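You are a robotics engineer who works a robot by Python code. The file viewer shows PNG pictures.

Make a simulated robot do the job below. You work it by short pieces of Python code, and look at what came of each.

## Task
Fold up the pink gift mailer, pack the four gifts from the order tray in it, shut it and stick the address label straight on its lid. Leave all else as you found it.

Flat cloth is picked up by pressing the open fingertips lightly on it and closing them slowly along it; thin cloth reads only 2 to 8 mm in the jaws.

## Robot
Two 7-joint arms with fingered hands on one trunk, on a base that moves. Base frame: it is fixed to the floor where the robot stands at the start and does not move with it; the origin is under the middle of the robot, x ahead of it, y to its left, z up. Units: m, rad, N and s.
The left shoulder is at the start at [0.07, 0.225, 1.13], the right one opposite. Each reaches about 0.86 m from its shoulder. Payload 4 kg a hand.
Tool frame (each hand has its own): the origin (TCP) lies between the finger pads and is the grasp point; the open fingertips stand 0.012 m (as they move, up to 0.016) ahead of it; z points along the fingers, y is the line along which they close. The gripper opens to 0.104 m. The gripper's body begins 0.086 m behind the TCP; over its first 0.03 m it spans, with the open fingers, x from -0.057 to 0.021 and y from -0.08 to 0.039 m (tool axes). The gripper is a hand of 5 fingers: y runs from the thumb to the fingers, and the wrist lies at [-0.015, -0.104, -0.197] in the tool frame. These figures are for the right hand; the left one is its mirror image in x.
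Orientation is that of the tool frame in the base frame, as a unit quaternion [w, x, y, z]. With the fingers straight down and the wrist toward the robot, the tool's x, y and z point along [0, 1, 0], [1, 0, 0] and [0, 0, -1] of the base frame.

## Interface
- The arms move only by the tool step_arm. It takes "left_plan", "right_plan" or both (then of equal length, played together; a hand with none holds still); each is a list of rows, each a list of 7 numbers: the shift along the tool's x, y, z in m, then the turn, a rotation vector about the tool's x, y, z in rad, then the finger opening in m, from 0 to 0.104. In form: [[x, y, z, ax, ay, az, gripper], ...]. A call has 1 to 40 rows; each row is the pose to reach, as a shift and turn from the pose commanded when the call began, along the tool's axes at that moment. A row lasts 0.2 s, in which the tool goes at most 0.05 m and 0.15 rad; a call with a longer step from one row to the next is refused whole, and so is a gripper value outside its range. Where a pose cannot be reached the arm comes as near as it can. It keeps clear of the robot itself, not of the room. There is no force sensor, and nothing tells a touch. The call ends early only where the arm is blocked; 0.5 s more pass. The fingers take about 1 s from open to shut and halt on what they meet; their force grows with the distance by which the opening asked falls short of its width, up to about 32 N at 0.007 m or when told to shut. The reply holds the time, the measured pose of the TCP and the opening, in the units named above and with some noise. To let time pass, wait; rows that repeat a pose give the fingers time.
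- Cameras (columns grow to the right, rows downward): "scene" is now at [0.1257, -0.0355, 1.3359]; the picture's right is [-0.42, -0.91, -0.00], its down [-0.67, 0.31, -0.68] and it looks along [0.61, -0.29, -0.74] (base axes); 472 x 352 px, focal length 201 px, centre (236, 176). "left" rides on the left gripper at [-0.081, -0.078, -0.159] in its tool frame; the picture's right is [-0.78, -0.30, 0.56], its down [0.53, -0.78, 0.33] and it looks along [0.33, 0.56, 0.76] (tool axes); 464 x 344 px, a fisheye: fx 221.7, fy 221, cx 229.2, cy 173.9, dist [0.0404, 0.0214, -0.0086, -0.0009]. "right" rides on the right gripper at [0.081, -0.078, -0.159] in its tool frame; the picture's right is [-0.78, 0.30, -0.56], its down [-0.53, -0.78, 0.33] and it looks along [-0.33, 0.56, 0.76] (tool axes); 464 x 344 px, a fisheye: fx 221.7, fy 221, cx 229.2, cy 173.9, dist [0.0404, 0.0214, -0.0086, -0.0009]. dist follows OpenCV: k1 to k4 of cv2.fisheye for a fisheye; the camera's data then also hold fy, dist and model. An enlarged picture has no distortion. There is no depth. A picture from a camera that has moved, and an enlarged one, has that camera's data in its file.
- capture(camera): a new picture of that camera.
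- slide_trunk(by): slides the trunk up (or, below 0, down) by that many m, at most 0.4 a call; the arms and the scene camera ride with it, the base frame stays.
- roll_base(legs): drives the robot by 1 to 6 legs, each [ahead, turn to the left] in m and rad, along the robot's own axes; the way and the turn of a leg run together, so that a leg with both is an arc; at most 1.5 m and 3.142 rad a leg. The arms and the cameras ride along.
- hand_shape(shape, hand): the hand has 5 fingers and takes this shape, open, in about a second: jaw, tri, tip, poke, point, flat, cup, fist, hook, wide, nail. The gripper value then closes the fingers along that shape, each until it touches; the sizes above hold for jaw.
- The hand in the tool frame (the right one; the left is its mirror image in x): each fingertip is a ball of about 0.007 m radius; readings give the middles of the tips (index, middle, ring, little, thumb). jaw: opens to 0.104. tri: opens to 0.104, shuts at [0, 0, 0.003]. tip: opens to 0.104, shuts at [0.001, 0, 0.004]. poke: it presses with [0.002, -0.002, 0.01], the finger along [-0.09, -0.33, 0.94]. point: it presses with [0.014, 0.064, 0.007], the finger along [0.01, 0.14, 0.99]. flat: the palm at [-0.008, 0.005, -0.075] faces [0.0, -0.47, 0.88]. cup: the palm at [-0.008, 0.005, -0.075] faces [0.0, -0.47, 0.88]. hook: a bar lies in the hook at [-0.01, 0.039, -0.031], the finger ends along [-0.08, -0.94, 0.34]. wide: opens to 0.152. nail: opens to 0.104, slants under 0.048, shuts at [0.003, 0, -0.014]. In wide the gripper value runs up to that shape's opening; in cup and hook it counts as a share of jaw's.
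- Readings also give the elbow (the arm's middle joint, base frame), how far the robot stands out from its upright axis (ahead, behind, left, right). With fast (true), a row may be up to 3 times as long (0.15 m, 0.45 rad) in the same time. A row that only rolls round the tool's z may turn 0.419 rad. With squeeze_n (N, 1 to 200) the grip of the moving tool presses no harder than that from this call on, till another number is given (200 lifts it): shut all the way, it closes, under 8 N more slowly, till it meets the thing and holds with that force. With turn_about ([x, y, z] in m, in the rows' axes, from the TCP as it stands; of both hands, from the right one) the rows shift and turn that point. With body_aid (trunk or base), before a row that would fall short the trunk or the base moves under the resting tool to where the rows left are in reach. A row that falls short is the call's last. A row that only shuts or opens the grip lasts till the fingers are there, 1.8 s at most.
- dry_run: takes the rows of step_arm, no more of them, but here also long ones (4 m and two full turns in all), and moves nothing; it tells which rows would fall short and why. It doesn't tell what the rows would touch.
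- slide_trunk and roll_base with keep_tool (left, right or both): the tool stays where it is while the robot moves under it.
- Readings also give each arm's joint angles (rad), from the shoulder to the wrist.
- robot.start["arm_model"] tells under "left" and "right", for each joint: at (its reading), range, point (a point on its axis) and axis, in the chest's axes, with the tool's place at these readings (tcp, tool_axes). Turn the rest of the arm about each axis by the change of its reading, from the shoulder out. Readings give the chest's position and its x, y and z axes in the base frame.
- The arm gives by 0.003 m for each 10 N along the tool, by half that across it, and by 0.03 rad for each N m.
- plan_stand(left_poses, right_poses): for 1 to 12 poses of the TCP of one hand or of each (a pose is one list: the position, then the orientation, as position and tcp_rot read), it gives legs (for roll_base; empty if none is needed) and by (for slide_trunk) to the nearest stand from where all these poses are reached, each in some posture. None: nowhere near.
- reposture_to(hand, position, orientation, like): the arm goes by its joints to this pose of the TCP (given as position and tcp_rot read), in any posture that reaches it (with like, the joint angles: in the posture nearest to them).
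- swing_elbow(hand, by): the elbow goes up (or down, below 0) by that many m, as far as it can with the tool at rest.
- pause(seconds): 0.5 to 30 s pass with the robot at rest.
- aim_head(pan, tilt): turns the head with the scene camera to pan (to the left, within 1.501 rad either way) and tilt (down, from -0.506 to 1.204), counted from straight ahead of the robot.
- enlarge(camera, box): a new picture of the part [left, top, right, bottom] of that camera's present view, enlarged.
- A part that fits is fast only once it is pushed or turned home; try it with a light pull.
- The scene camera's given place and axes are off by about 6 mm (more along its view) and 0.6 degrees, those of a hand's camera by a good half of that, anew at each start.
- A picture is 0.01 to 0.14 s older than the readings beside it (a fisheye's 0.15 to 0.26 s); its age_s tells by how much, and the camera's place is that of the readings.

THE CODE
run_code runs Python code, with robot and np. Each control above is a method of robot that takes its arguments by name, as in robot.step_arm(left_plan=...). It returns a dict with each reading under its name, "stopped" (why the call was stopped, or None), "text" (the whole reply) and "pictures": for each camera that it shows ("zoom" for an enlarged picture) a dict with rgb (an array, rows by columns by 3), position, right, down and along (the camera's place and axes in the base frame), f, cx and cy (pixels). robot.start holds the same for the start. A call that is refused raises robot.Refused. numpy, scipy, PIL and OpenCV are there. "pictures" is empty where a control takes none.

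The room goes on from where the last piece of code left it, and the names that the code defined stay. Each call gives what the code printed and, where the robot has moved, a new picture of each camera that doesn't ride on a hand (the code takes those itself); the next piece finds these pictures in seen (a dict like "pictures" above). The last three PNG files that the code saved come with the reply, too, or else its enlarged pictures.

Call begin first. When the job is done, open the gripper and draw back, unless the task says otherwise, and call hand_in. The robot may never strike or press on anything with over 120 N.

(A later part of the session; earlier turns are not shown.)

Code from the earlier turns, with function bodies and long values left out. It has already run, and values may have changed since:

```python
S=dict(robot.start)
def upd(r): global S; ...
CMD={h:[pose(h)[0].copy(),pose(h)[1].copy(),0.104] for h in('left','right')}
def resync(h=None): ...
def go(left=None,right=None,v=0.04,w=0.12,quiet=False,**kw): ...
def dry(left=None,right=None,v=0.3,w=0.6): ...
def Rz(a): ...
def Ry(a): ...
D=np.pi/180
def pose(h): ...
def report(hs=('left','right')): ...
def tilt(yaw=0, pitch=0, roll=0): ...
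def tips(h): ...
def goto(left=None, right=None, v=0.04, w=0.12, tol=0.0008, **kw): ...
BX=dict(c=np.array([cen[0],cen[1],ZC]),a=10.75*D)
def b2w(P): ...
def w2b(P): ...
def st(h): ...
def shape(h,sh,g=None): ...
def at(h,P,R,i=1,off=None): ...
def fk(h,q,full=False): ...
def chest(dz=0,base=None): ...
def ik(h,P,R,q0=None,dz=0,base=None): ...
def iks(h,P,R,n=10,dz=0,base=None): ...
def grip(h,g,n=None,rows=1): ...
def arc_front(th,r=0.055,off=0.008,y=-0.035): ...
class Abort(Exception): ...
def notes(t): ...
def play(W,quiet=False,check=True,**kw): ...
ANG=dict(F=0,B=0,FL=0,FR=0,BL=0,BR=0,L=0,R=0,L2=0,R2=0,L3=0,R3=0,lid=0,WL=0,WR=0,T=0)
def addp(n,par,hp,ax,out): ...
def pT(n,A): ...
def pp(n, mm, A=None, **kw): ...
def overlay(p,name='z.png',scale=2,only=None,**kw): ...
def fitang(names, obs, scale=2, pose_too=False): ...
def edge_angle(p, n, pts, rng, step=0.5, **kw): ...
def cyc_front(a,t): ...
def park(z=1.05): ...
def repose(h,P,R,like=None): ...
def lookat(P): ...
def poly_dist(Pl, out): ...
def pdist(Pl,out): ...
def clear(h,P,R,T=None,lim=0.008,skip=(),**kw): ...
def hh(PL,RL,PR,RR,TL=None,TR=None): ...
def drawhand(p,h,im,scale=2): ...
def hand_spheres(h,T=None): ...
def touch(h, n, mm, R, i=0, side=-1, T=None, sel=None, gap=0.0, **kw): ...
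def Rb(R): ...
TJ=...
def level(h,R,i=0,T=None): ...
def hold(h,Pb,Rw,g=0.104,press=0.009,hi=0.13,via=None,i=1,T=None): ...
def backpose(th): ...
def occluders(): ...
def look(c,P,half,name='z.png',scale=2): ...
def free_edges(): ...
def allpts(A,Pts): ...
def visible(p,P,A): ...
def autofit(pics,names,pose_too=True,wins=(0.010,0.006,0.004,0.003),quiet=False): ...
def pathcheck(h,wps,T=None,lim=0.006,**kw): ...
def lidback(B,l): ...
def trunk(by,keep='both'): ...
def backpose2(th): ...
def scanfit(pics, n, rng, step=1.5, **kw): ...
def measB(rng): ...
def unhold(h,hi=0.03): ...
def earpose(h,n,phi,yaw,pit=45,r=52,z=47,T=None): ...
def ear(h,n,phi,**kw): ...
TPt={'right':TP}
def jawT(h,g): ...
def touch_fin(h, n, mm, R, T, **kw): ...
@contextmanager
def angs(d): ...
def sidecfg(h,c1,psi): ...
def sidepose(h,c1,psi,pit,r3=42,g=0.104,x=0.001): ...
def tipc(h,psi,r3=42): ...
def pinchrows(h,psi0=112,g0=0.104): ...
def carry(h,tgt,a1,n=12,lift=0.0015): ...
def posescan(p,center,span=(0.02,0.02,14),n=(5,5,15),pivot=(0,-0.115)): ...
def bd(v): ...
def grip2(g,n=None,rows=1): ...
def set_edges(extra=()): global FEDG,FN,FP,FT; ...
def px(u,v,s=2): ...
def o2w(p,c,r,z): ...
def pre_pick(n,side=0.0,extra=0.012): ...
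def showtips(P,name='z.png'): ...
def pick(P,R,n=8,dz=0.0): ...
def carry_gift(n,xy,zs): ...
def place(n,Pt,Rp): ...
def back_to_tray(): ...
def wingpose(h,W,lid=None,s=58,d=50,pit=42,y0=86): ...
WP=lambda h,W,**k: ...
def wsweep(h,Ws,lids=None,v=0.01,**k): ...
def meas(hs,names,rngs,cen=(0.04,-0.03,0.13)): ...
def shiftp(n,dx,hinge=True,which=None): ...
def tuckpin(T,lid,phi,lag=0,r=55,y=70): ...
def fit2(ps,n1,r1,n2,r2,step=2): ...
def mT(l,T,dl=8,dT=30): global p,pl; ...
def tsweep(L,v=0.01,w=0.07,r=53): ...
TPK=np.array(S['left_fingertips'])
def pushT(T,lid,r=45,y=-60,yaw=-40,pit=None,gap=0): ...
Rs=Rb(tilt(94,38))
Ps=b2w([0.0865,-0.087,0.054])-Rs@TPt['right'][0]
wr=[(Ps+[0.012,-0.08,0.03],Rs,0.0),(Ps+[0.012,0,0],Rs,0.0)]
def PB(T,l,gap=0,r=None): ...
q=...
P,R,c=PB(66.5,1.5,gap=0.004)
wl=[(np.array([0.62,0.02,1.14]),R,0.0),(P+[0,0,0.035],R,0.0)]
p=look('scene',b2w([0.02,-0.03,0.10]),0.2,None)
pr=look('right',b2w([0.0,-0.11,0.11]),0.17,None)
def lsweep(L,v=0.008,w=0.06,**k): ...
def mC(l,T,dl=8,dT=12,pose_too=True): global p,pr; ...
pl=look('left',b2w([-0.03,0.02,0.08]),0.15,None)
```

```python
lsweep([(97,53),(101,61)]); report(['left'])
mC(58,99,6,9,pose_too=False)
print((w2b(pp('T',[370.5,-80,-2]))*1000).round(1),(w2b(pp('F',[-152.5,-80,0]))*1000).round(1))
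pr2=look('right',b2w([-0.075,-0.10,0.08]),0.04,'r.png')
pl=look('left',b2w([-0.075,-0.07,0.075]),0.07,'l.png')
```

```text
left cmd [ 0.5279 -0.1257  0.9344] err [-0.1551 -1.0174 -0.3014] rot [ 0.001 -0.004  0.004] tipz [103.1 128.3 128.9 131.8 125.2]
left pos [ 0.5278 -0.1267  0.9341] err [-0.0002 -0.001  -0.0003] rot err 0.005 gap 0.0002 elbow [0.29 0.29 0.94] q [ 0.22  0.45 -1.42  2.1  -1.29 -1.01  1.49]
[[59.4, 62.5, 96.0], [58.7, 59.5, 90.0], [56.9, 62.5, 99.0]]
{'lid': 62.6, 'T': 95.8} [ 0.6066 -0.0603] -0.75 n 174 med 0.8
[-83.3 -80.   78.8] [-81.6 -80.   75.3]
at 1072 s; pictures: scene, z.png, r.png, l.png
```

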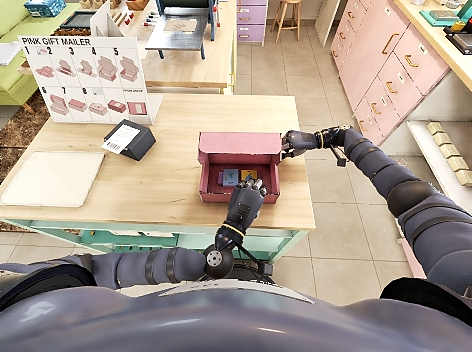

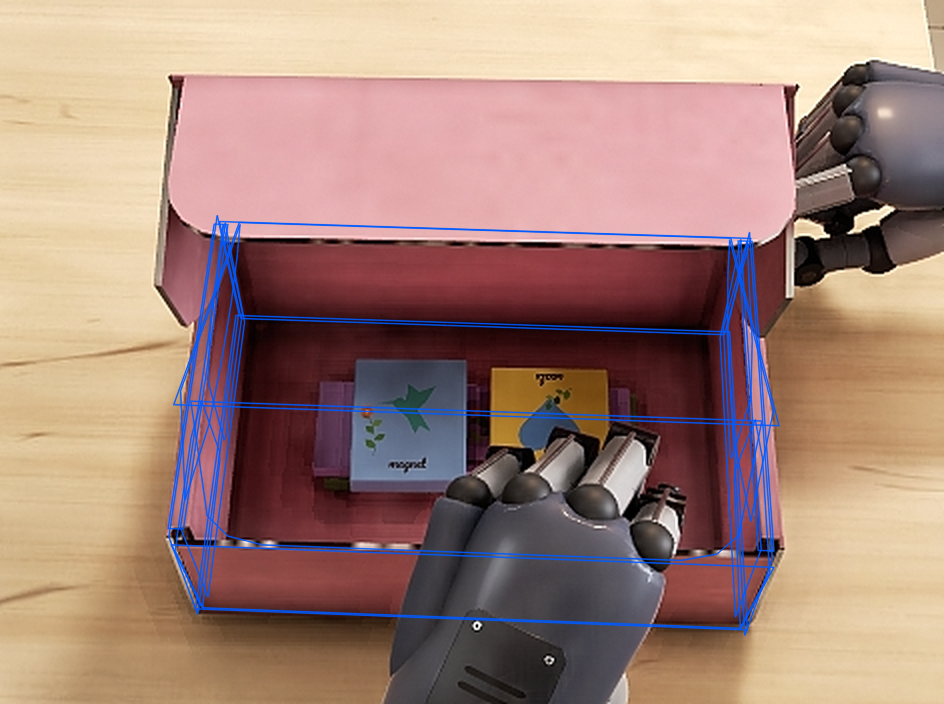

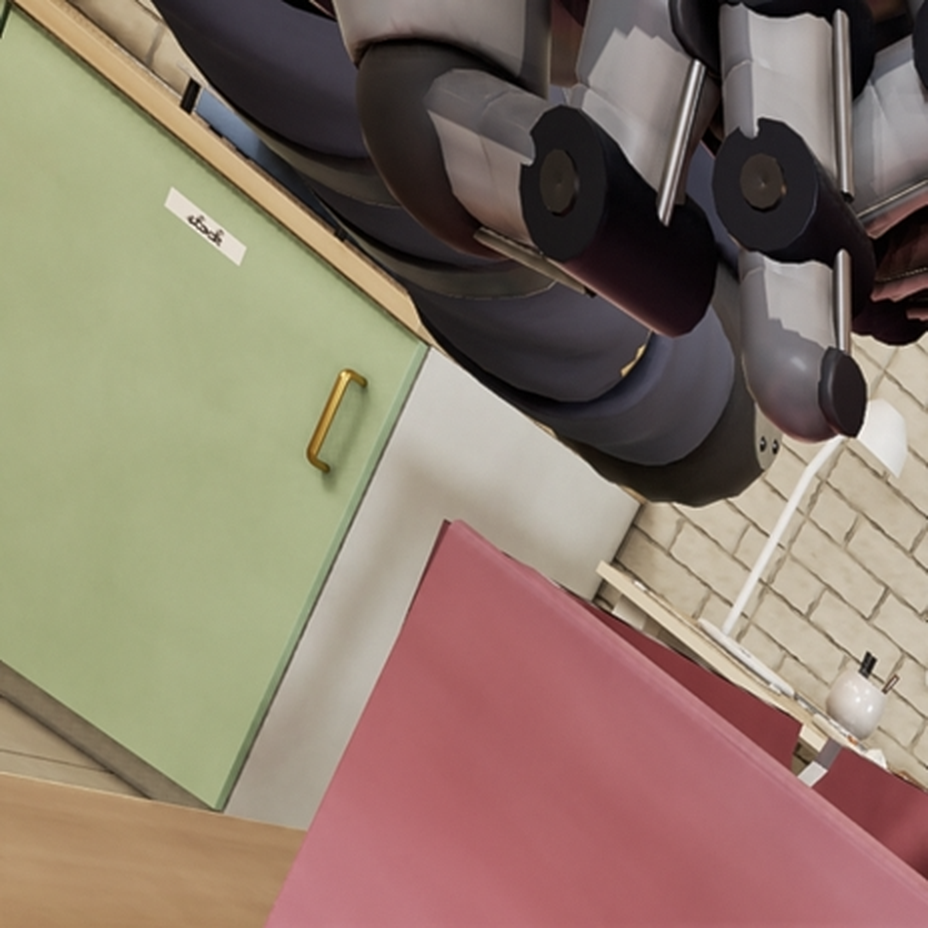

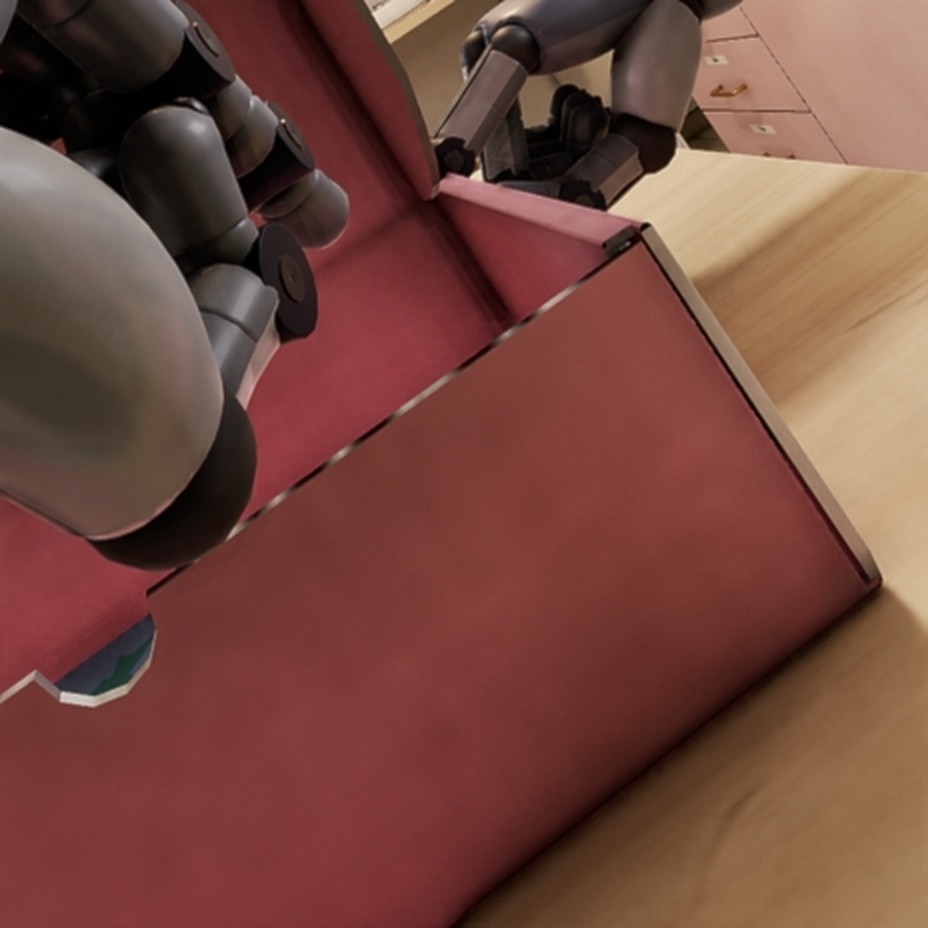

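```python
ANG.update(lid=15,T=72)
fit2([p],'lid',(5,30),'T',(60,85),step=3)
P,R=CMD['left'][0].copy(),CMD['left'][1].copy()
goto(left=[(P+[-0.025,0.02,0.03],R,0.0),(np.array([0.52,-0.03,1.02]),Rb(tilt(-28,45)),0.0),(np.array([0.57,0.06,1.13]),Rb(tilt(-30,32)),0.0)],v=0.025)
p=look('scene',b2w([0.0,-0.0,0.10]),0.19,None); pr=look('right',b2w([0.0,-0.10,0.13]),0.15,None)
autofit([pr,p],['lid','T','WL','WR','F','B'],pose_too=True); overlay(pr,'r.png'); overlay(p,'z.png')
```

```text
[[97.8, 20.0, 60.0], [94.2, 18.5, 66.0], [92.8, 17.0, 72.0]]
Traceback (most recent call last):
  File "code147", line 5, in <module>
    goto(left=[(P+[-0.025,0.02,0.03],R,0.0),(np.array([0.52,-0.03,1.02]),Rb(tilt(-28,45)),0.0),(np.array([0.57,0.06,1.13]),Rb(tilt(-30,32)),0.0)],v=0.025)
    ~~~~^^^^^^^^^^^^^^^^^^^^^^^^^^^^^^^^^^^^^^^^^^^^^^^^^^^^^^^^^^^^^^^^^^^^^^^^^^^^^^^^^^^^^^^^^^^^^^^^^^^^^^^^^^^^^^^^^^^^^^^^^^^^^^^^^^^^^^^^^^^^^^^^^^
  File "code12", line 8, in goto
    ok=go(left,right,v,w,quiet=True,**kw)
  File "code4", line 48, in go
    return play(build(left,right,v,w),quiet,**kw)
  File "code31", line 11, in play
    if 'every row is in reach' not in d['text']: raise Abort('DRY: '+str(notes(d['text'])))
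                                                 ^^^^^^^^^^^^^^^^^^^^^^^^^^^^^^^^^^^^^^^^^^
Abort: DRY: ["left hand would fall short: row 4, 5, 6, 7, 8, 9, 10, 11, 12, 13 (row 4: the arm would meet the robot's body; short by 0.006 m and 0.017 rad; the last pose is in reach with the trunk moved by -0.15 m; with body_aid the robot looks for a place from which the rows are in reach)"]
at 1072 s; pictures: scene
```

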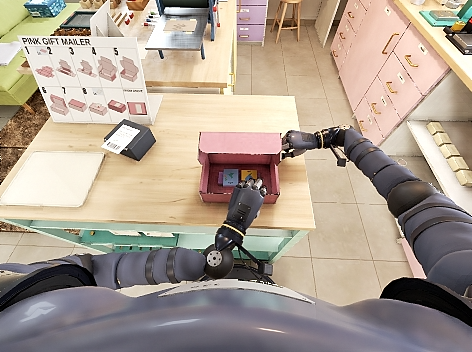

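```python
ANG.update(lid=18,T=68)
wl=[(P+[0,0.03,0.02],Rb(tilt(-36,52)),0.0),(np.array([0.52,0.0,0.98]),Rb(tilt(-50,48)),0.0),(np.array([0.54,0.10,1.0]),Rb(tilt(-55,42)),0.0),(np.array([0.60,0.13,1.11]),Rb(tilt(-40,32)),0.0)]
ok=pathcheck('left',wl,TPK,lim=0.008); d=dry(left=wl)
if ok and 'every row' in d['text']:
    goto(left=wl,v=0.025)
    p=look('scene',b2w([0.0,-0.0,0.10]),0.19,None); pr=look('right',b2w([0.0,-0.10,0.13]),0.15,None)
    autofit([pr,p],['lid','T','WL','WR','F','B'],pose_too=True); overlay(pr,'r.png'); overlay(p,'z.png')
```

```text
path 26 rows; clear
every row is in reach
left fingertips at the last pose, as now bent (base frame): [[0.608, -0.075, 1.107], [0.603, -0.044, 1.148], [0.613, -0.029, 1.152], [0.621, -0.019, 1.157], [0.592, -0.054, 1.143]]
left pos [0.6012 0.1303 1.1094] err [ 0.0012  0.0003 -0.0006] rot err 0.005 gap 0.0002 elbow [0.27 0.47 1.35] q [-0.23  1.93 -0.01  2.42 -0.26 -0.17  1.95]
{'lid': 15.9, 'T': 66.6, 'WL': 83.6, 'WR': 89.4, 'F': 84.6, 'B': 93.1} [ 0.6104 -0.0604] 0.34 n 321 med 0.54
at 1077 s; pictures: scene, r.png, z.png
```

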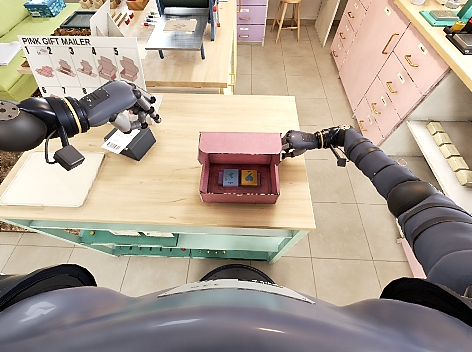

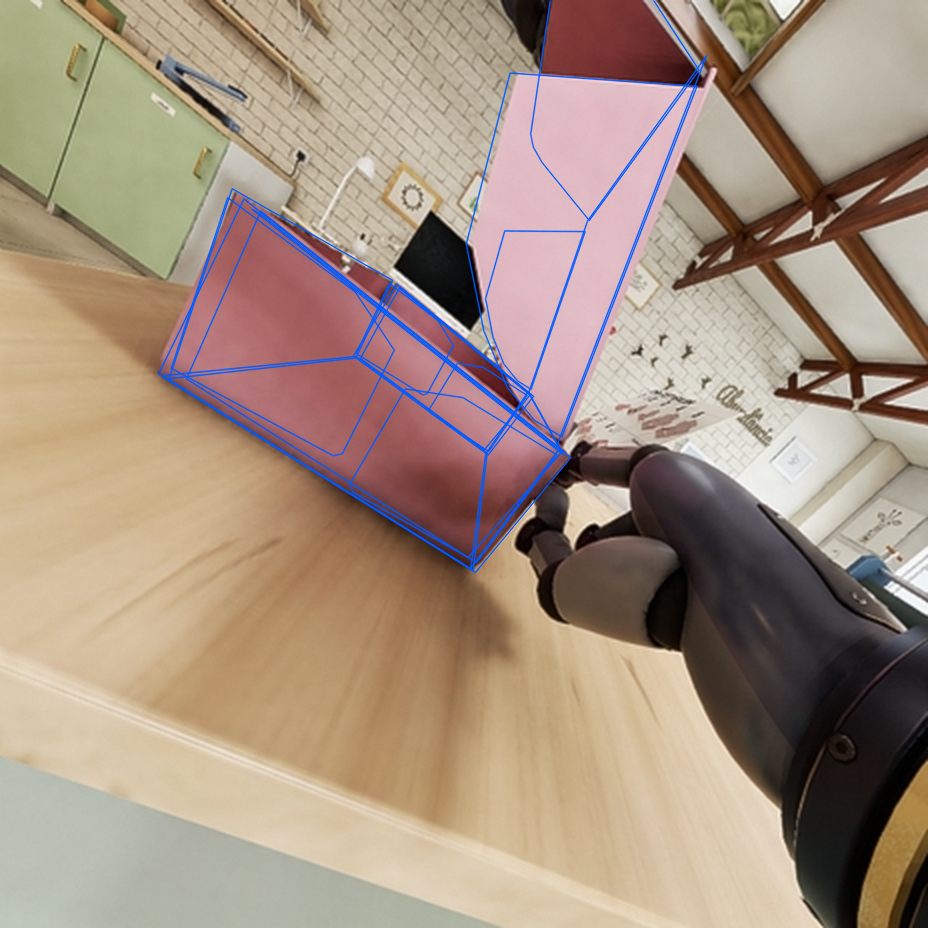

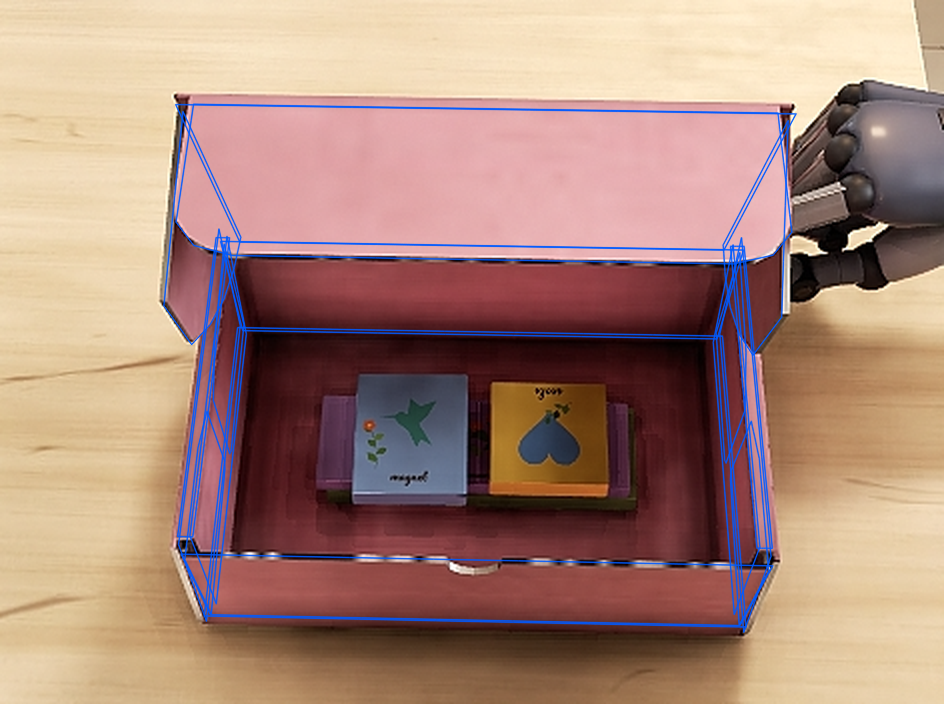

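```python
ANG.update(B=90.5,lid=17.5,T=68.5,F=85); BX['c'][:2]=[0.6095,-0.0604]; BX['a']=0.3*D
r=upd(robot.swing_elbow(hand='left',by=-0.22)); print(notes(r['text'])); resync('left'); report(['left'])
shape('left','flat',0.104); TFl=np.array(S['left_fingertips'])
def flatpose(l,y=-5,yaw=-40,slope=5,gap=0.0):
    R=Rz(BX['a'])@Ry(slope*D)@tilt(yaw,38)
    E=pp('lid',[302.5,y,-2],lid=l); ref=np.array([0.010,0.066,-0.051]); nrm=Rz(BX['a'])@Ry(slope*D)@np.array([0,0,1.])
    return E+nrm*(0.0095+gap)-R@ref,R
q=None
for l in(17.5,30,45,60,70,80):
    P,R=flatpose(l); s=ik('left',P,R,q); q=s[0]
    with angs({'lid':l}): c=clear('left',P,R,TFl,0.004)
    print(l,P.round(3),c,q.round(2),'wr',s[4].round(2),hh(P,R,*pose('right'),TFl,TPt['right'])[2])
```

```text
['left hand out of reach, approached as far as the arm can: row 1']
left pos [0.6002 0.1303 1.1091] err [0. 0. 0.] rot err 0.0 gap 0.0002 elbow [0.26 0.49 1.24] q [-0.58  1.62  0.51  2.42  1.03 -0.33  0.54]
left flat [[-0.0086, 0.0927, -0.0212], [0.0091, 0.1008, -0.0159], [0.0321, 0.0875, -0.0151], [0.0531, 0.067, -0.0285], [-0.0443, 0.0552, -0.0473]] 0.0964
17.5 [ 0.611 -0.06   0.972] [('lid', 'ring1', -8), ('T', 'palm', -13)] [-1.1   2.52  0.58  2.32  2.68  0.71 -0.76] wr [0.49 0.13 1.13] 146
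30 [ 0.581 -0.06   0.959] [('lid', 'little1', -9), ('T', 'little1', -9)] [-1.1   2.52  0.54  2.38  2.66  0.75 -0.76] wr [0.47 0.13 1.12] 142
45 [ 0.55  -0.06   0.935] [('lid', 'little1', -9), ('T', 'little1', -9)] [-1.1   2.52  0.47  2.43  2.6   0.77 -0.74] wr [0.45 0.14 1.11] 137
60 [ 0.526 -0.06   0.904] [('lid', 'little1', -10), ('T', 'little1', -9)] [-1.1   2.52  0.41  2.45  2.54  0.76 -0.71] wr [0.44 0.15 1.11] 131
70 [ 0.515 -0.06   0.88 ] [('lid', 'little1', -10), ('T', 'little1', -10)] [-1.1   2.52  0.37  2.45  2.5   0.74 -0.69] wr [0.44 0.16 1.1 ] 127
80 [ 0.509 -0.06   0.855] [('lid', 'little1', -11), ('T', 'little1', -10)] [-1.1   2.52  0.33  2.44  2.46  0.71 -0.67] wr [0.44 0.16 1.09] 123
at 1081 s; pictures: scene
```

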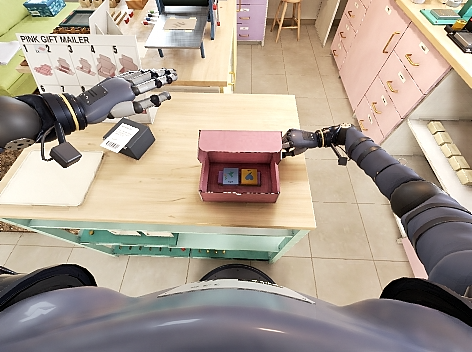

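```python
upd(robot.pause(seconds=0.5)); TFl=np.array(S['left_fingertips']); print(TFl)
def flatpose(l,y=-15,yaw=-32,slope=6,gap=0.0):
    R=Rz(BX['a'])@Ry(slope*D)@tilt(yaw,38)
    E=pp('lid',[302.5,y,-2],lid=l); ref=np.array([0.010,0.078,-0.042]); nrm=Rz(BX['a'])@Ry(slope*D)@np.array([0,0,1.]); ey=Rz(BX['a'])@[0,1,0]
    P=E+nrm*0.0095-R@ref
    C,r,nm=hand_spheres('left',TFl); k=[i for i,n in enumerate(nm) if n[:4] in('inde','midd','ring','litt')]
    for it in range(4):
        V=C[k]@R.T+P-E; V-=np.outer(V@ey,ey); d=np.linalg.norm(V,axis=1)-r[k]; P=P-nrm*d.min()
    return P+nrm*gap,R
q=[0.9,0.6,-1.2,2.1,0.5,-1.2,1.2]
for l in(17.5,30,45,60,70,80):
    P,R=flatpose(l); s=ik('left',P,R,q); q=s[0]
    with angs({'lid':l}): c=clear('left',P,R,TFl,0.004)
    print(l,P.round(3),c,q.round(2),round(s[1],3),'wr',s[4].round(2),hh(P,R,*pose('right'),TFl,TPt['right'])[2])
P,R=flatpose(17.5,gap=0.035)
wl=[(np.array([0.63,0.05,1.10]),R,0.104),(P+[0,0,0.04],R,0.104),(P,R,0.104)]
pathcheck('left',wl,TFl,lim=0.01)
d=dry(left=wl+[(*flatpose(l),0.104) for l in(17.5,30,45,60,70,80)])
```

```text
[[-0.012   0.0963 -0.0243]
 [ 0.0102  0.1066 -0.0184]
 [ 0.0328  0.0962 -0.0231]
 [ 0.0548  0.0763 -0.0354]
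 [-0.0399  0.0563 -0.0453]]
17.5 [ 0.597 -0.065  0.977] [('lid', 'little2', 0), ('T', 'thumb2', -8)] [ 0.72  0.69 -1.3   2.34 -0.14 -1.06  1.16] 0.0 wr [0.44 0.05 1.09] 155
30 [ 0.567 -0.065  0.964] [('lid', 'little2', 0), ('T', 'little2', 0)] [ 0.64  0.69 -1.34  2.39 -0.25 -1.09  1.18] 0.0 wr [0.41 0.05 1.07] 152
45 [ 0.536 -0.065  0.94 ] [('lid', 'ring2', 0), ('T', 'ring2', 0)] [ 0.53  0.7  -1.4   2.41 -0.41 -1.1   1.21] 0.0 wr [0.38 0.05 1.05] 147
60 [ 0.512 -0.066  0.909] [('lid', 'ring2', 0), ('T', 'ring2', 0)] [ 0.43  0.71 -1.45  2.37 -0.57 -1.06  1.26] 0.0 wr [0.36 0.05 1.02] 141
70 [ 0.501 -0.066  0.885] [('lid', 'ring2', 0), ('T', 'ring2', 0)] [ 0.38  0.71 -1.47  2.32 -0.66 -1.02  1.31] 0.0 wr [0.35 0.05 0.99] 136
80 [ 0.495 -0.066  0.86 ] [('lid', 'little2', 0), ('T', 'ring2', 0)] [ 0.34  0.7  -1.49  2.26 -0.75 -0.98  1.38] 0.0 wr [0.34 0.05 0.97] 131
path 18 rows; clear
left hand would fall short: row 2, 3, 4, 5, 6, 7, 8, 9 (row 2: joint 1, 2 at its end (1 is at the shoulder); short by 0.019 m and 0.0 rad; another posture of the arm reaches the last pose; with body_aid the robot looks for a place from which the rows are in reach)
left fingertips at the last pose, as now bent (base frame): [[0.484, -0.28, 0.933], [0.509, -0.274, 0.933], [0.519, -0.253, 0.931], [0.521, -0.22, 0.929], [0.433, -0.263, 0.932]]
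at 1082 s; pictures: scene
```

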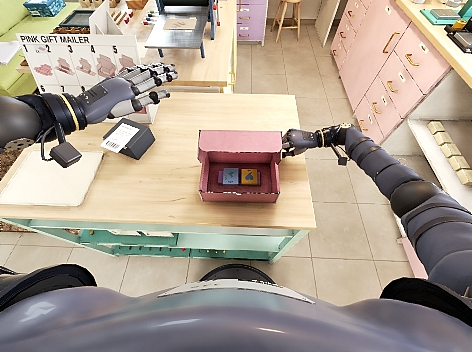

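```python
Pf=np.array([0.68,0.08,1.15]); Rf=Rb(tilt(-32,34))
goto(left=(Pf,Rf,0.104),v=0.03)
s=ik('left',Pf,Rf,[0.8,0.7,-1.0,2.1,0.6,-1.1,0.8]); print(s[0].round(2),s[1])
repose('left',Pf,Rf,like=s[0]); CMD['left'][2]=0.104
wl=[(P+[0.01,0.02,0.07],R,0.104),(P,R,0.104)]
pathcheck('left',wl,TFl,lim=0.01)
d=dry(left=wl+[(*flatpose(l),0.104) for l in(17.5,30,45,60,70,80)])
```

```text
left pos [0.68   0.0805 1.1503] err [0.     0.0005 0.0003] rot err 0.008 gap 0.0964 elbow [0.36 0.45 1.32] q [-0.92  2.04  0.91  2.3   0.43 -0.52  1.44]
[ 0.93  1.05 -0.75  2.29  0.82 -0.89  0.67] 3.137790270843665e-06
None []
left pos [0.6805 0.0799 1.1497] err [0. 0. 0.] rot err 0.0 gap 0.0964 elbow [0.36 0.46 1.18] q [ 1.12  1.14 -0.98  2.3   0.78 -0.79  0.8 ]
path 16 rows; clear
every row is in reach
left fingertips at the last pose, as now bent (base frame): [[0.484, -0.279, 0.932], [0.508, -0.273, 0.932], [0.519, -0.252, 0.931], [0.52, -0.219, 0.928], [0.433, -0.262, 0.932]]
at 1088 s; pictures: scene
```

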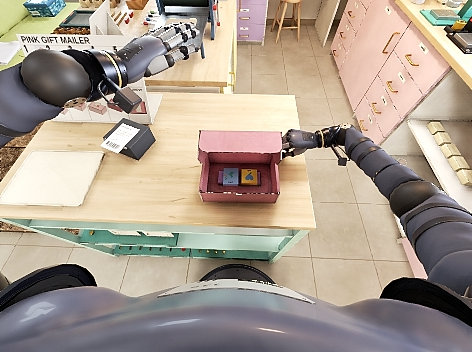

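```python
goto(left=wl,v=0.025)
def fsweep(L,v=0.008,**k): go(left=[(*flatpose(l,**k),0.104) for l in L],v=v,w=0.06,quiet=True); st('left')
fsweep([18,22,28,35,42,50])
def mC(l,T,dl=8,dT=12,pose_too=False):
    global p,pr
    p=look('scene',b2w([0.0,-0.0,0.07]),0.19,None); pr=look('right',b2w([-0.02,-0.10,0.11]),0.135,None)
    fit2([pr,p],'lid',(l-dl,l+dl),'T',(T-dT,T+dT),step=3)
    autofit([pr,p],['lid','T'],pose_too=pose_too,wins=(0.005,0.003)); overlay(pr,'r.png'); overlay(p,'z.png')
mC(49,70,7,6)
```

```text
left pos [ 0.5996 -0.0646  1.0109] err [-0.0011  0.0004 -0.0011] rot err 0.005 gap 0.0964 elbow [0.42 0.36 1.05] q [ 0.79  0.68 -1.26  2.39 -0.03 -1.13  1.14]
left cmd [ 0.5274 -0.0654  0.9304] err [-2.1723 -2.0513  1.3666] rot [-0.002  0.003 -0.002] tipz [177.9 175.2 173.4 171.  174.7]
[[79.7, 46.5, 70.0], [77.1, 46.5, 67.0], [68.7, 48.0, 64.0]]
{'lid': 46.4, 'T': 69.3} [ 0.6095 -0.0604] 0.3 n 204 med 0.6
at 1095 s; pictures: scene, r.png, z.png
```

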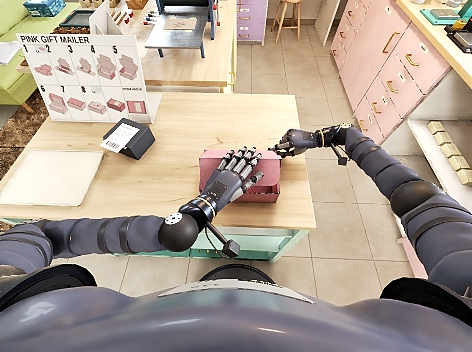

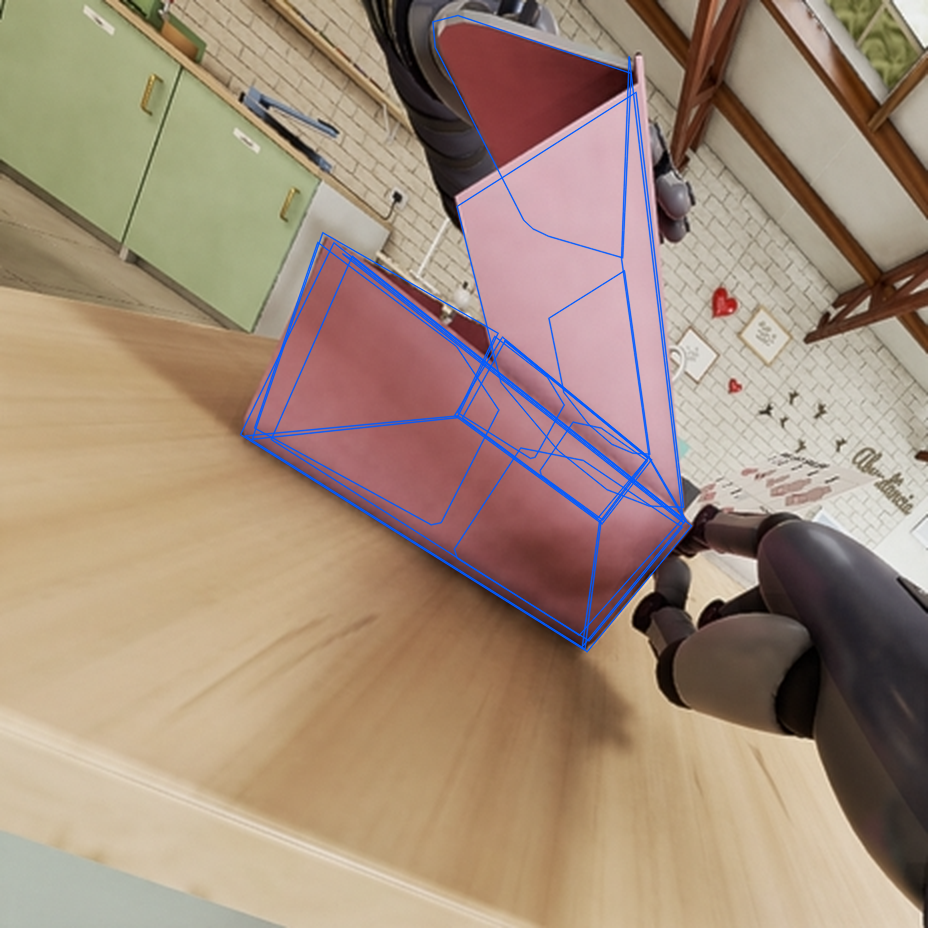

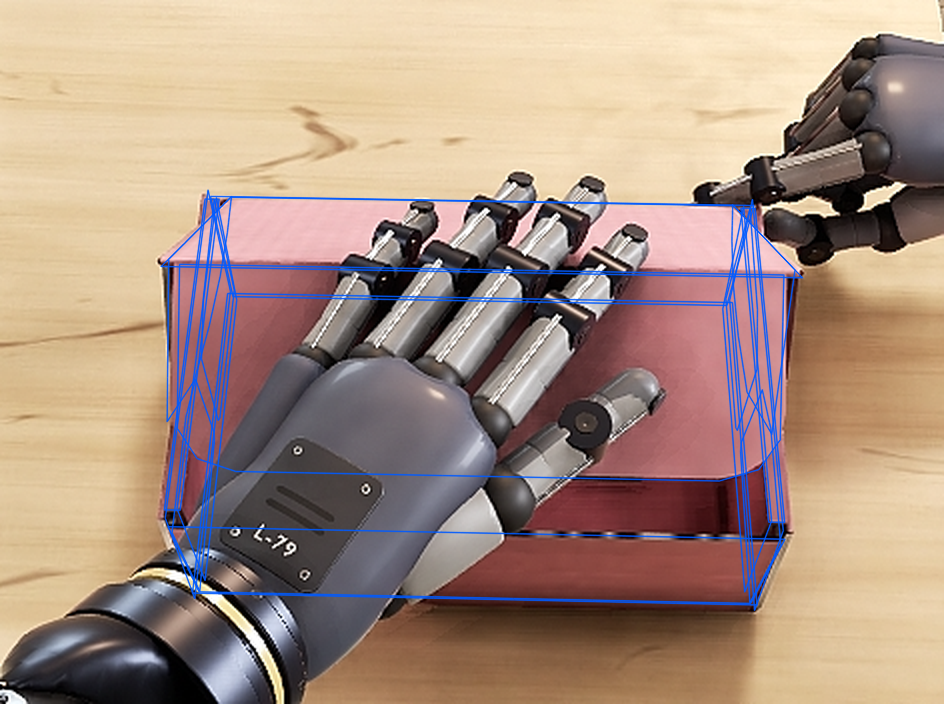

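```python
fsweep([58,66,74,81])
upd(robot.pause(seconds=12))
mC(78,70,7,6)
```

```text
left cmd [ 0.4943 -0.0656  0.8574] err [-3.8158 -0.1967  1.2895] rot [ 0.004 -0.001 -0.003] tipz [102.1 101.5  99.8  92.6 101.6]
[[71.5, 78.5, 67.0], [63.0, 78.5, 70.0], [57.3, 71.0, 70.0]]
{'lid': 78.3, 'T': 67.4} [ 0.6095 -0.0604] 0.3 n 169 med 0.6
at 1110 s; pictures: scene, r.png, z.png
```

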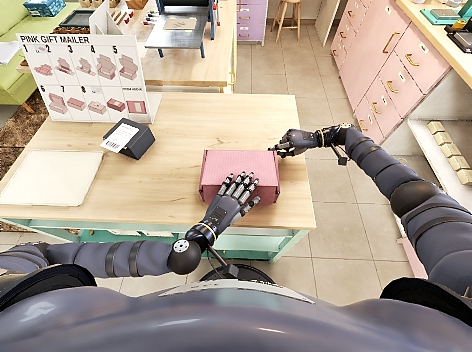

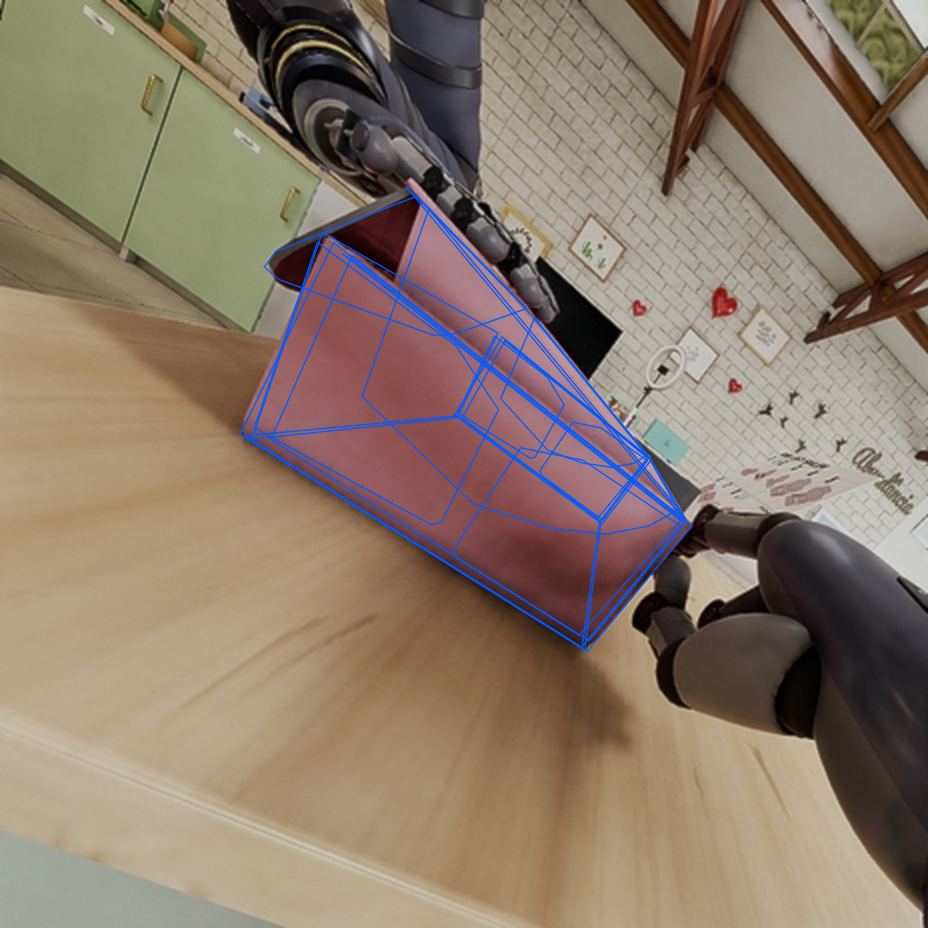

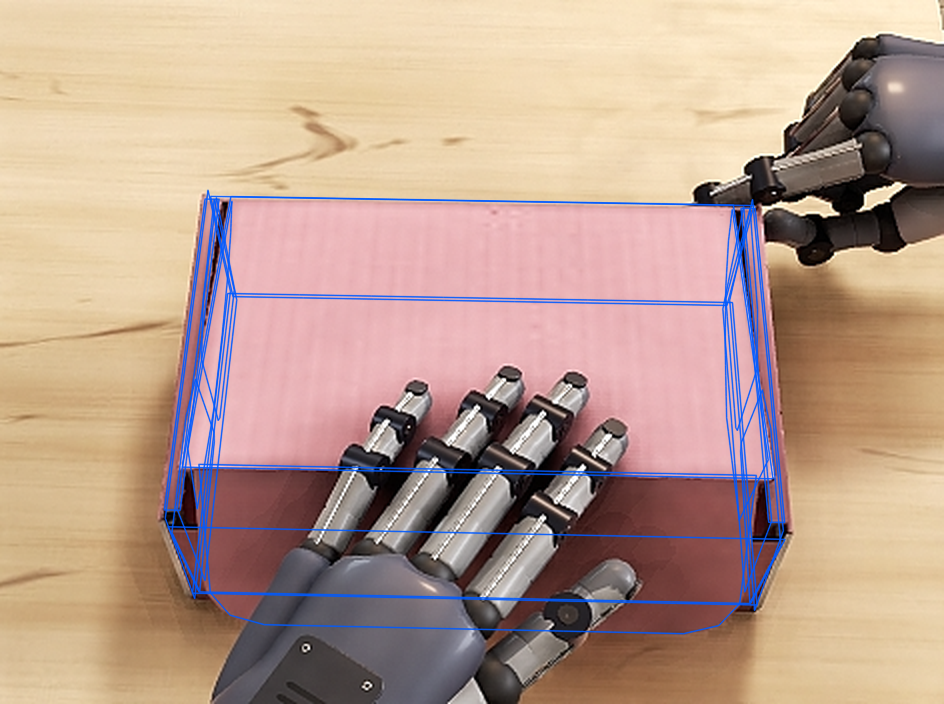

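```python
fsweep([83.5],v=0.004)
upd(robot.pause(seconds=10))
fsweep([76,68,60,52,45],v=0.012)
P,R=flatpose(45,gap=0.02); go(left=(P,R,0.104),v=0.015,quiet=True)
upd(robot.pause(seconds=1.5))
mC(56,68,10,6,pose_too=True)
```

```text
left cmd [ 0.4934 -0.0656  0.8509] err [-1.581  -0.7796  1.1762] rot [ 0.004 -0.001 -0.003] tipz [95.5 94.9 93.2 91.7 95. ]
left cmd [ 0.5362 -0.0654  0.9401] err [-1.5098 -1.6878 -0.4997] rot [ 0.007 -0.003 -0.007] tipz [183.2 182.1 180.3 173.5 182.5]
[[45.3, 55.0, 65.0], [42.0, 50.5, 62.0], [41.6, 50.5, 68.0]]
{'lid': 55.2, 'T': 64.5} [ 0.6075 -0.0595] 0.76 n 146 med 0.64
at 1126 s; pictures: scene, r.png, z.png
```

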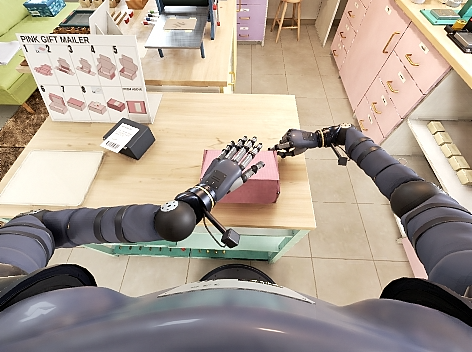

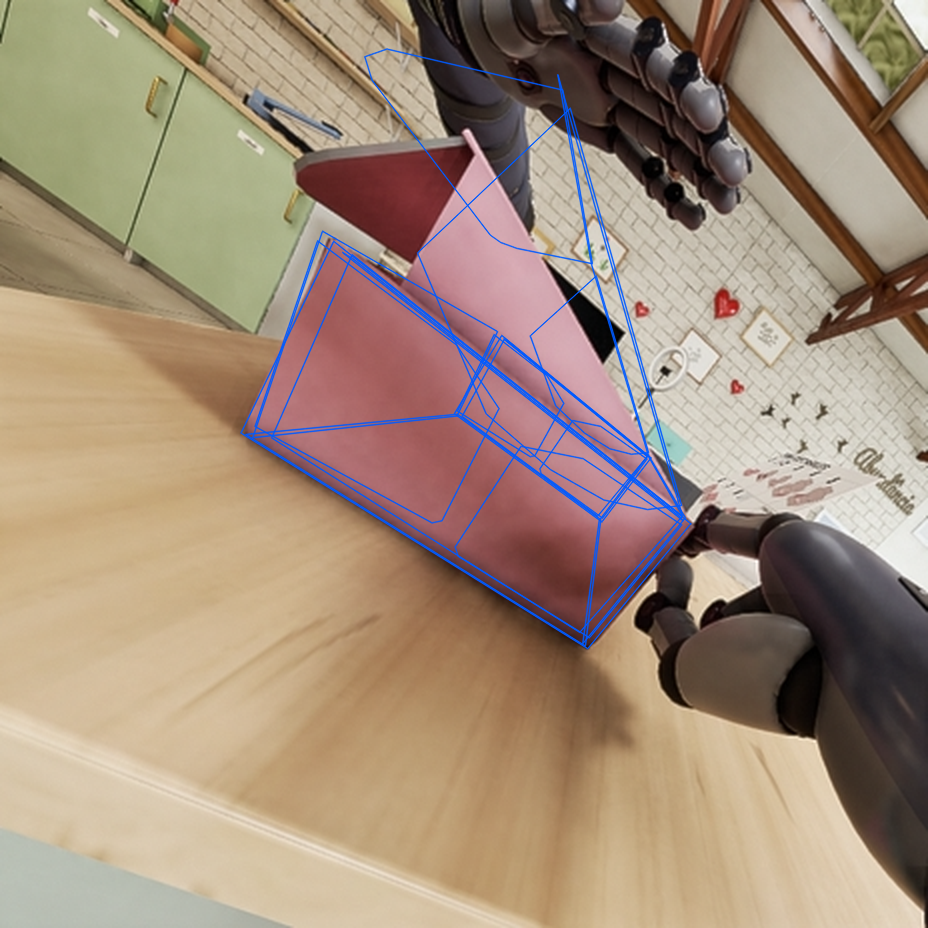

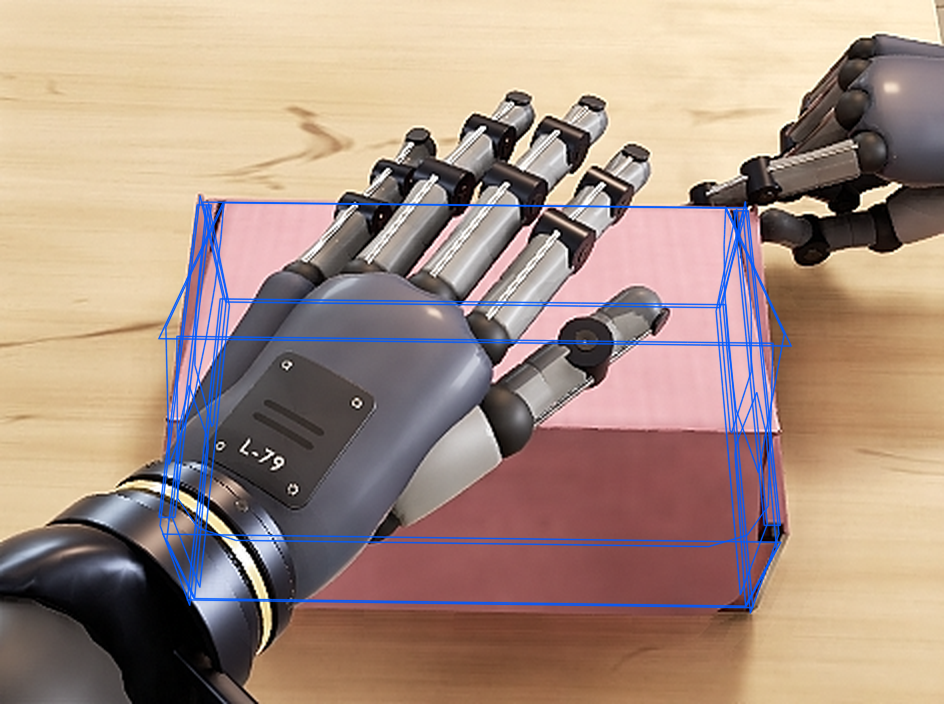

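```python
BX['c'][:2]=[0.6095,-0.0604]; BX['a']=0.3*D
P,R=CMD['left'][0].copy(),CMD['left'][1].copy()
goto(left=(P+[0.02,0.08,0.06],Rb(tilt(-40,40)),0.104),v=0.025)
shape('left','jaw',0.104); upd(robot.pause(seconds=0.7)); TJL=np.array(S['left_fingertips'])
mC(69,67,6,6,pose_too=True)
print((w2b(pp('T',[370.5,0,-2]))*1000).round(1))
def liftpose(l,T=67,y=25,yaw=-38,pit=52,ins=13,gap=0.0):
    R=Rb(tilt(yaw,pit)); E=pp('T',[370.5,y,0],lid=l,T=T); ey=Rz(BX['a'])@[0,1,0]
    P=E+bd([ins/1000,0,-0.02])-R@TJL[4]
    C,r,nm=hand_spheres('left',TJL); k=[i for i,n in enumerate(nm) if n in('thumb2','thumb_tip')]
    for it in range(8):
        V=C[k]@R.T+P-E; V-=np.outer(V@ey,ey); d=np.linalg.norm(V,axis=1)-r[k]; P=P+np.array([0,0,d.min()])
    return P-[0,0,gap],R
q=[0.5,0.6,-1.3,2.2,-0.5,-1.0,1.2]
for l in(69,60,50,40):
    P,R=liftpose(l); s=ik('left',P,R,q); q=s[0]
    with angs({'lid':l}): c=clear('left',P,R,TJL,0.012)
    print(l,P.round(3),(w2b(P+R@TJL[4])*1000).round(0),c,q.round(2),round(s[1],3),'wr',s[4].round(2))
```

```text
Traceback (most recent call last):
  File "code155", line 4, in <module>
    goto(left=(P+[0.02,0.08,0.06],Rb(tilt(-40,40)),0.104),v=0.025)
    ~~~~^^^^^^^^^^^^^^^^^^^^^^^^^^^^^^^^^^^^^^^^^^^^^^^^^^^^^^^^^^
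  File "code12", line 8, in goto
    ok=go(left,right,v,w,quiet=True,**kw)
  File "code4", line 48, in go
    return play(build(left,right,v,w),quiet,**kw)
  File "code31", line 11, in play
    if 'every row is in reach' not in d['text']: raise Abort('DRY: '+str(notes(d['text'])))
                                                 ^^^^^^^^^^^^^^^^^^^^^^^^^^^^^^^^^^^^^^^^^^
Abort: DRY: ['left hand would fall short: row 3, 4, 5 (row 3: joint 4 at its end (1 is at the shoulder); short by 0.02 m and 0.035 rad; the last pose is in reach with the trunk moved by 0.05 m; with body_aid the robot looks for a place from which the rows are in reach)']
at 1126 s; pictures: scene
```

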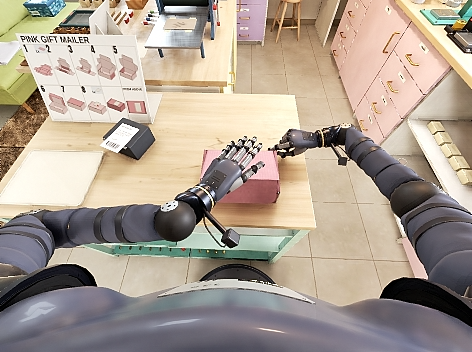

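```python
ANG.update(lid=69,T=67)
Pn=P+[0.005,-0.01,0.03]; print(clear('left',Pn,R,TJ['left'],0.03))
goto(left=(Pn,R,0.104),v=0.025)
shape('left','jaw',0.104); upd(robot.pause(seconds=0.7)); TJL=np.array(S['left_fingertips'])
mC(69,67,6,6,pose_too=True)
print((w2b(pp('T',[370.5,0,-2]))*1000).round(1))
def liftpose(l,T=67,y=25,yaw=-38,pit=52,ins=13,gap=0.0):
    R=Rb(tilt(yaw,pit)); E=pp('T',[370.5,y,0],lid=l,T=T); ey=Rz(BX['a'])@[0,1,0]
    P=E+bd([ins/1000,0,-0.03])-R@TJL[4]
    C,r,nm=hand_spheres('left',TJL); k=[i for i,n in enumerate(nm) if n in('thumb2','thumb_tip')]
    for it in range(8):
        V=C[k]@R.T+P-E; V-=np.outer(V@ey,ey); d=np.linalg.norm(V,axis=1)-r[k]; P=P+np.array([0,0,d.min()])
    return P-[0,0,gap],R
q=[0.5,0.6,-1.3,2.2,-0.5,-1.0,1.2]
for l in(69,60,50,40):
    P,R=liftpose(l); s=ik('left',P,R,q); q=s[0]
    with angs({'lid':l}): c=clear('left',P,R,TJL,0.012)
    print(l,P.round(3),(w2b(P+R@TJL[4])*1000).round(0),c,q.round(2),round(s[1],3),'wr',s[4].round(2))
```

```text
[('T', 'thumb_tip', 28)]
left pos [ 0.5449 -0.0737  0.9902] err [0.0016 0.0017 0.0002] rot err 0.003 gap 0.0001 elbow [0.39 0.34 1.01] q [ 0.63  0.64 -1.33  2.48 -0.24 -1.23  1.13]
left jaw [[-0.0072, 0.0638, -0.0003], [0.0111, 0.0643, 0.0034], [0.0278, 0.0659, -0.0023], [0.045, 0.0604, -0.0218], [-0.008, -0.0533, 0.004]] 0.0964
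[[73.0, 69.0, 64.0], [63.7, 70.5, 61.0], [59.0, 69.0, 67.0]]
{'lid': 69.6, 'T': 63.6} [ 0.6094 -0.061 ] 0.26 n 153 med 0.38
[-115.3    0.    79.3]
69 [ 0.539 -0.057  0.91 ] [-98.  25.  39.] [('F', 'thumb_tip', 10), ('lid', 'index2', 2), ('T', 'thumb1', -5)] [ 0.36  0.8  -1.42  2.18 -1.22 -0.74  1.74] 0.0 wr [0.37 0.09 0.95]
60 [ 0.542 -0.057  0.939] [-95.  25.  68.] [('F', 'thumb_tip', 5), ('lid', 'index2', 8), ('T', 'thumb1', -5)] [ 0.41  0.82 -1.42  2.27 -1.09 -0.76  1.64] 0.0 wr [0.38 0.09 0.98]
50 [ 0.55  -0.056  0.971] [-87.  25. 100.] [('T', 'thumb1', -4)] [ 0.48  0.83 -1.41  2.34 -0.95 -0.78  1.55] 0.0 wr [0.39 0.09 1.01]
40 [ 0.563 -0.056  1.   ] [-74.  25. 129.] [('T', 'thumb1', -3)] [ 0.57  0.84 -1.39  2.39 -0.8  -0.81  1.48] 0.0 wr [0.4  0.09 1.04]
at 1129 s; pictures: scene, r.png, z.png
```

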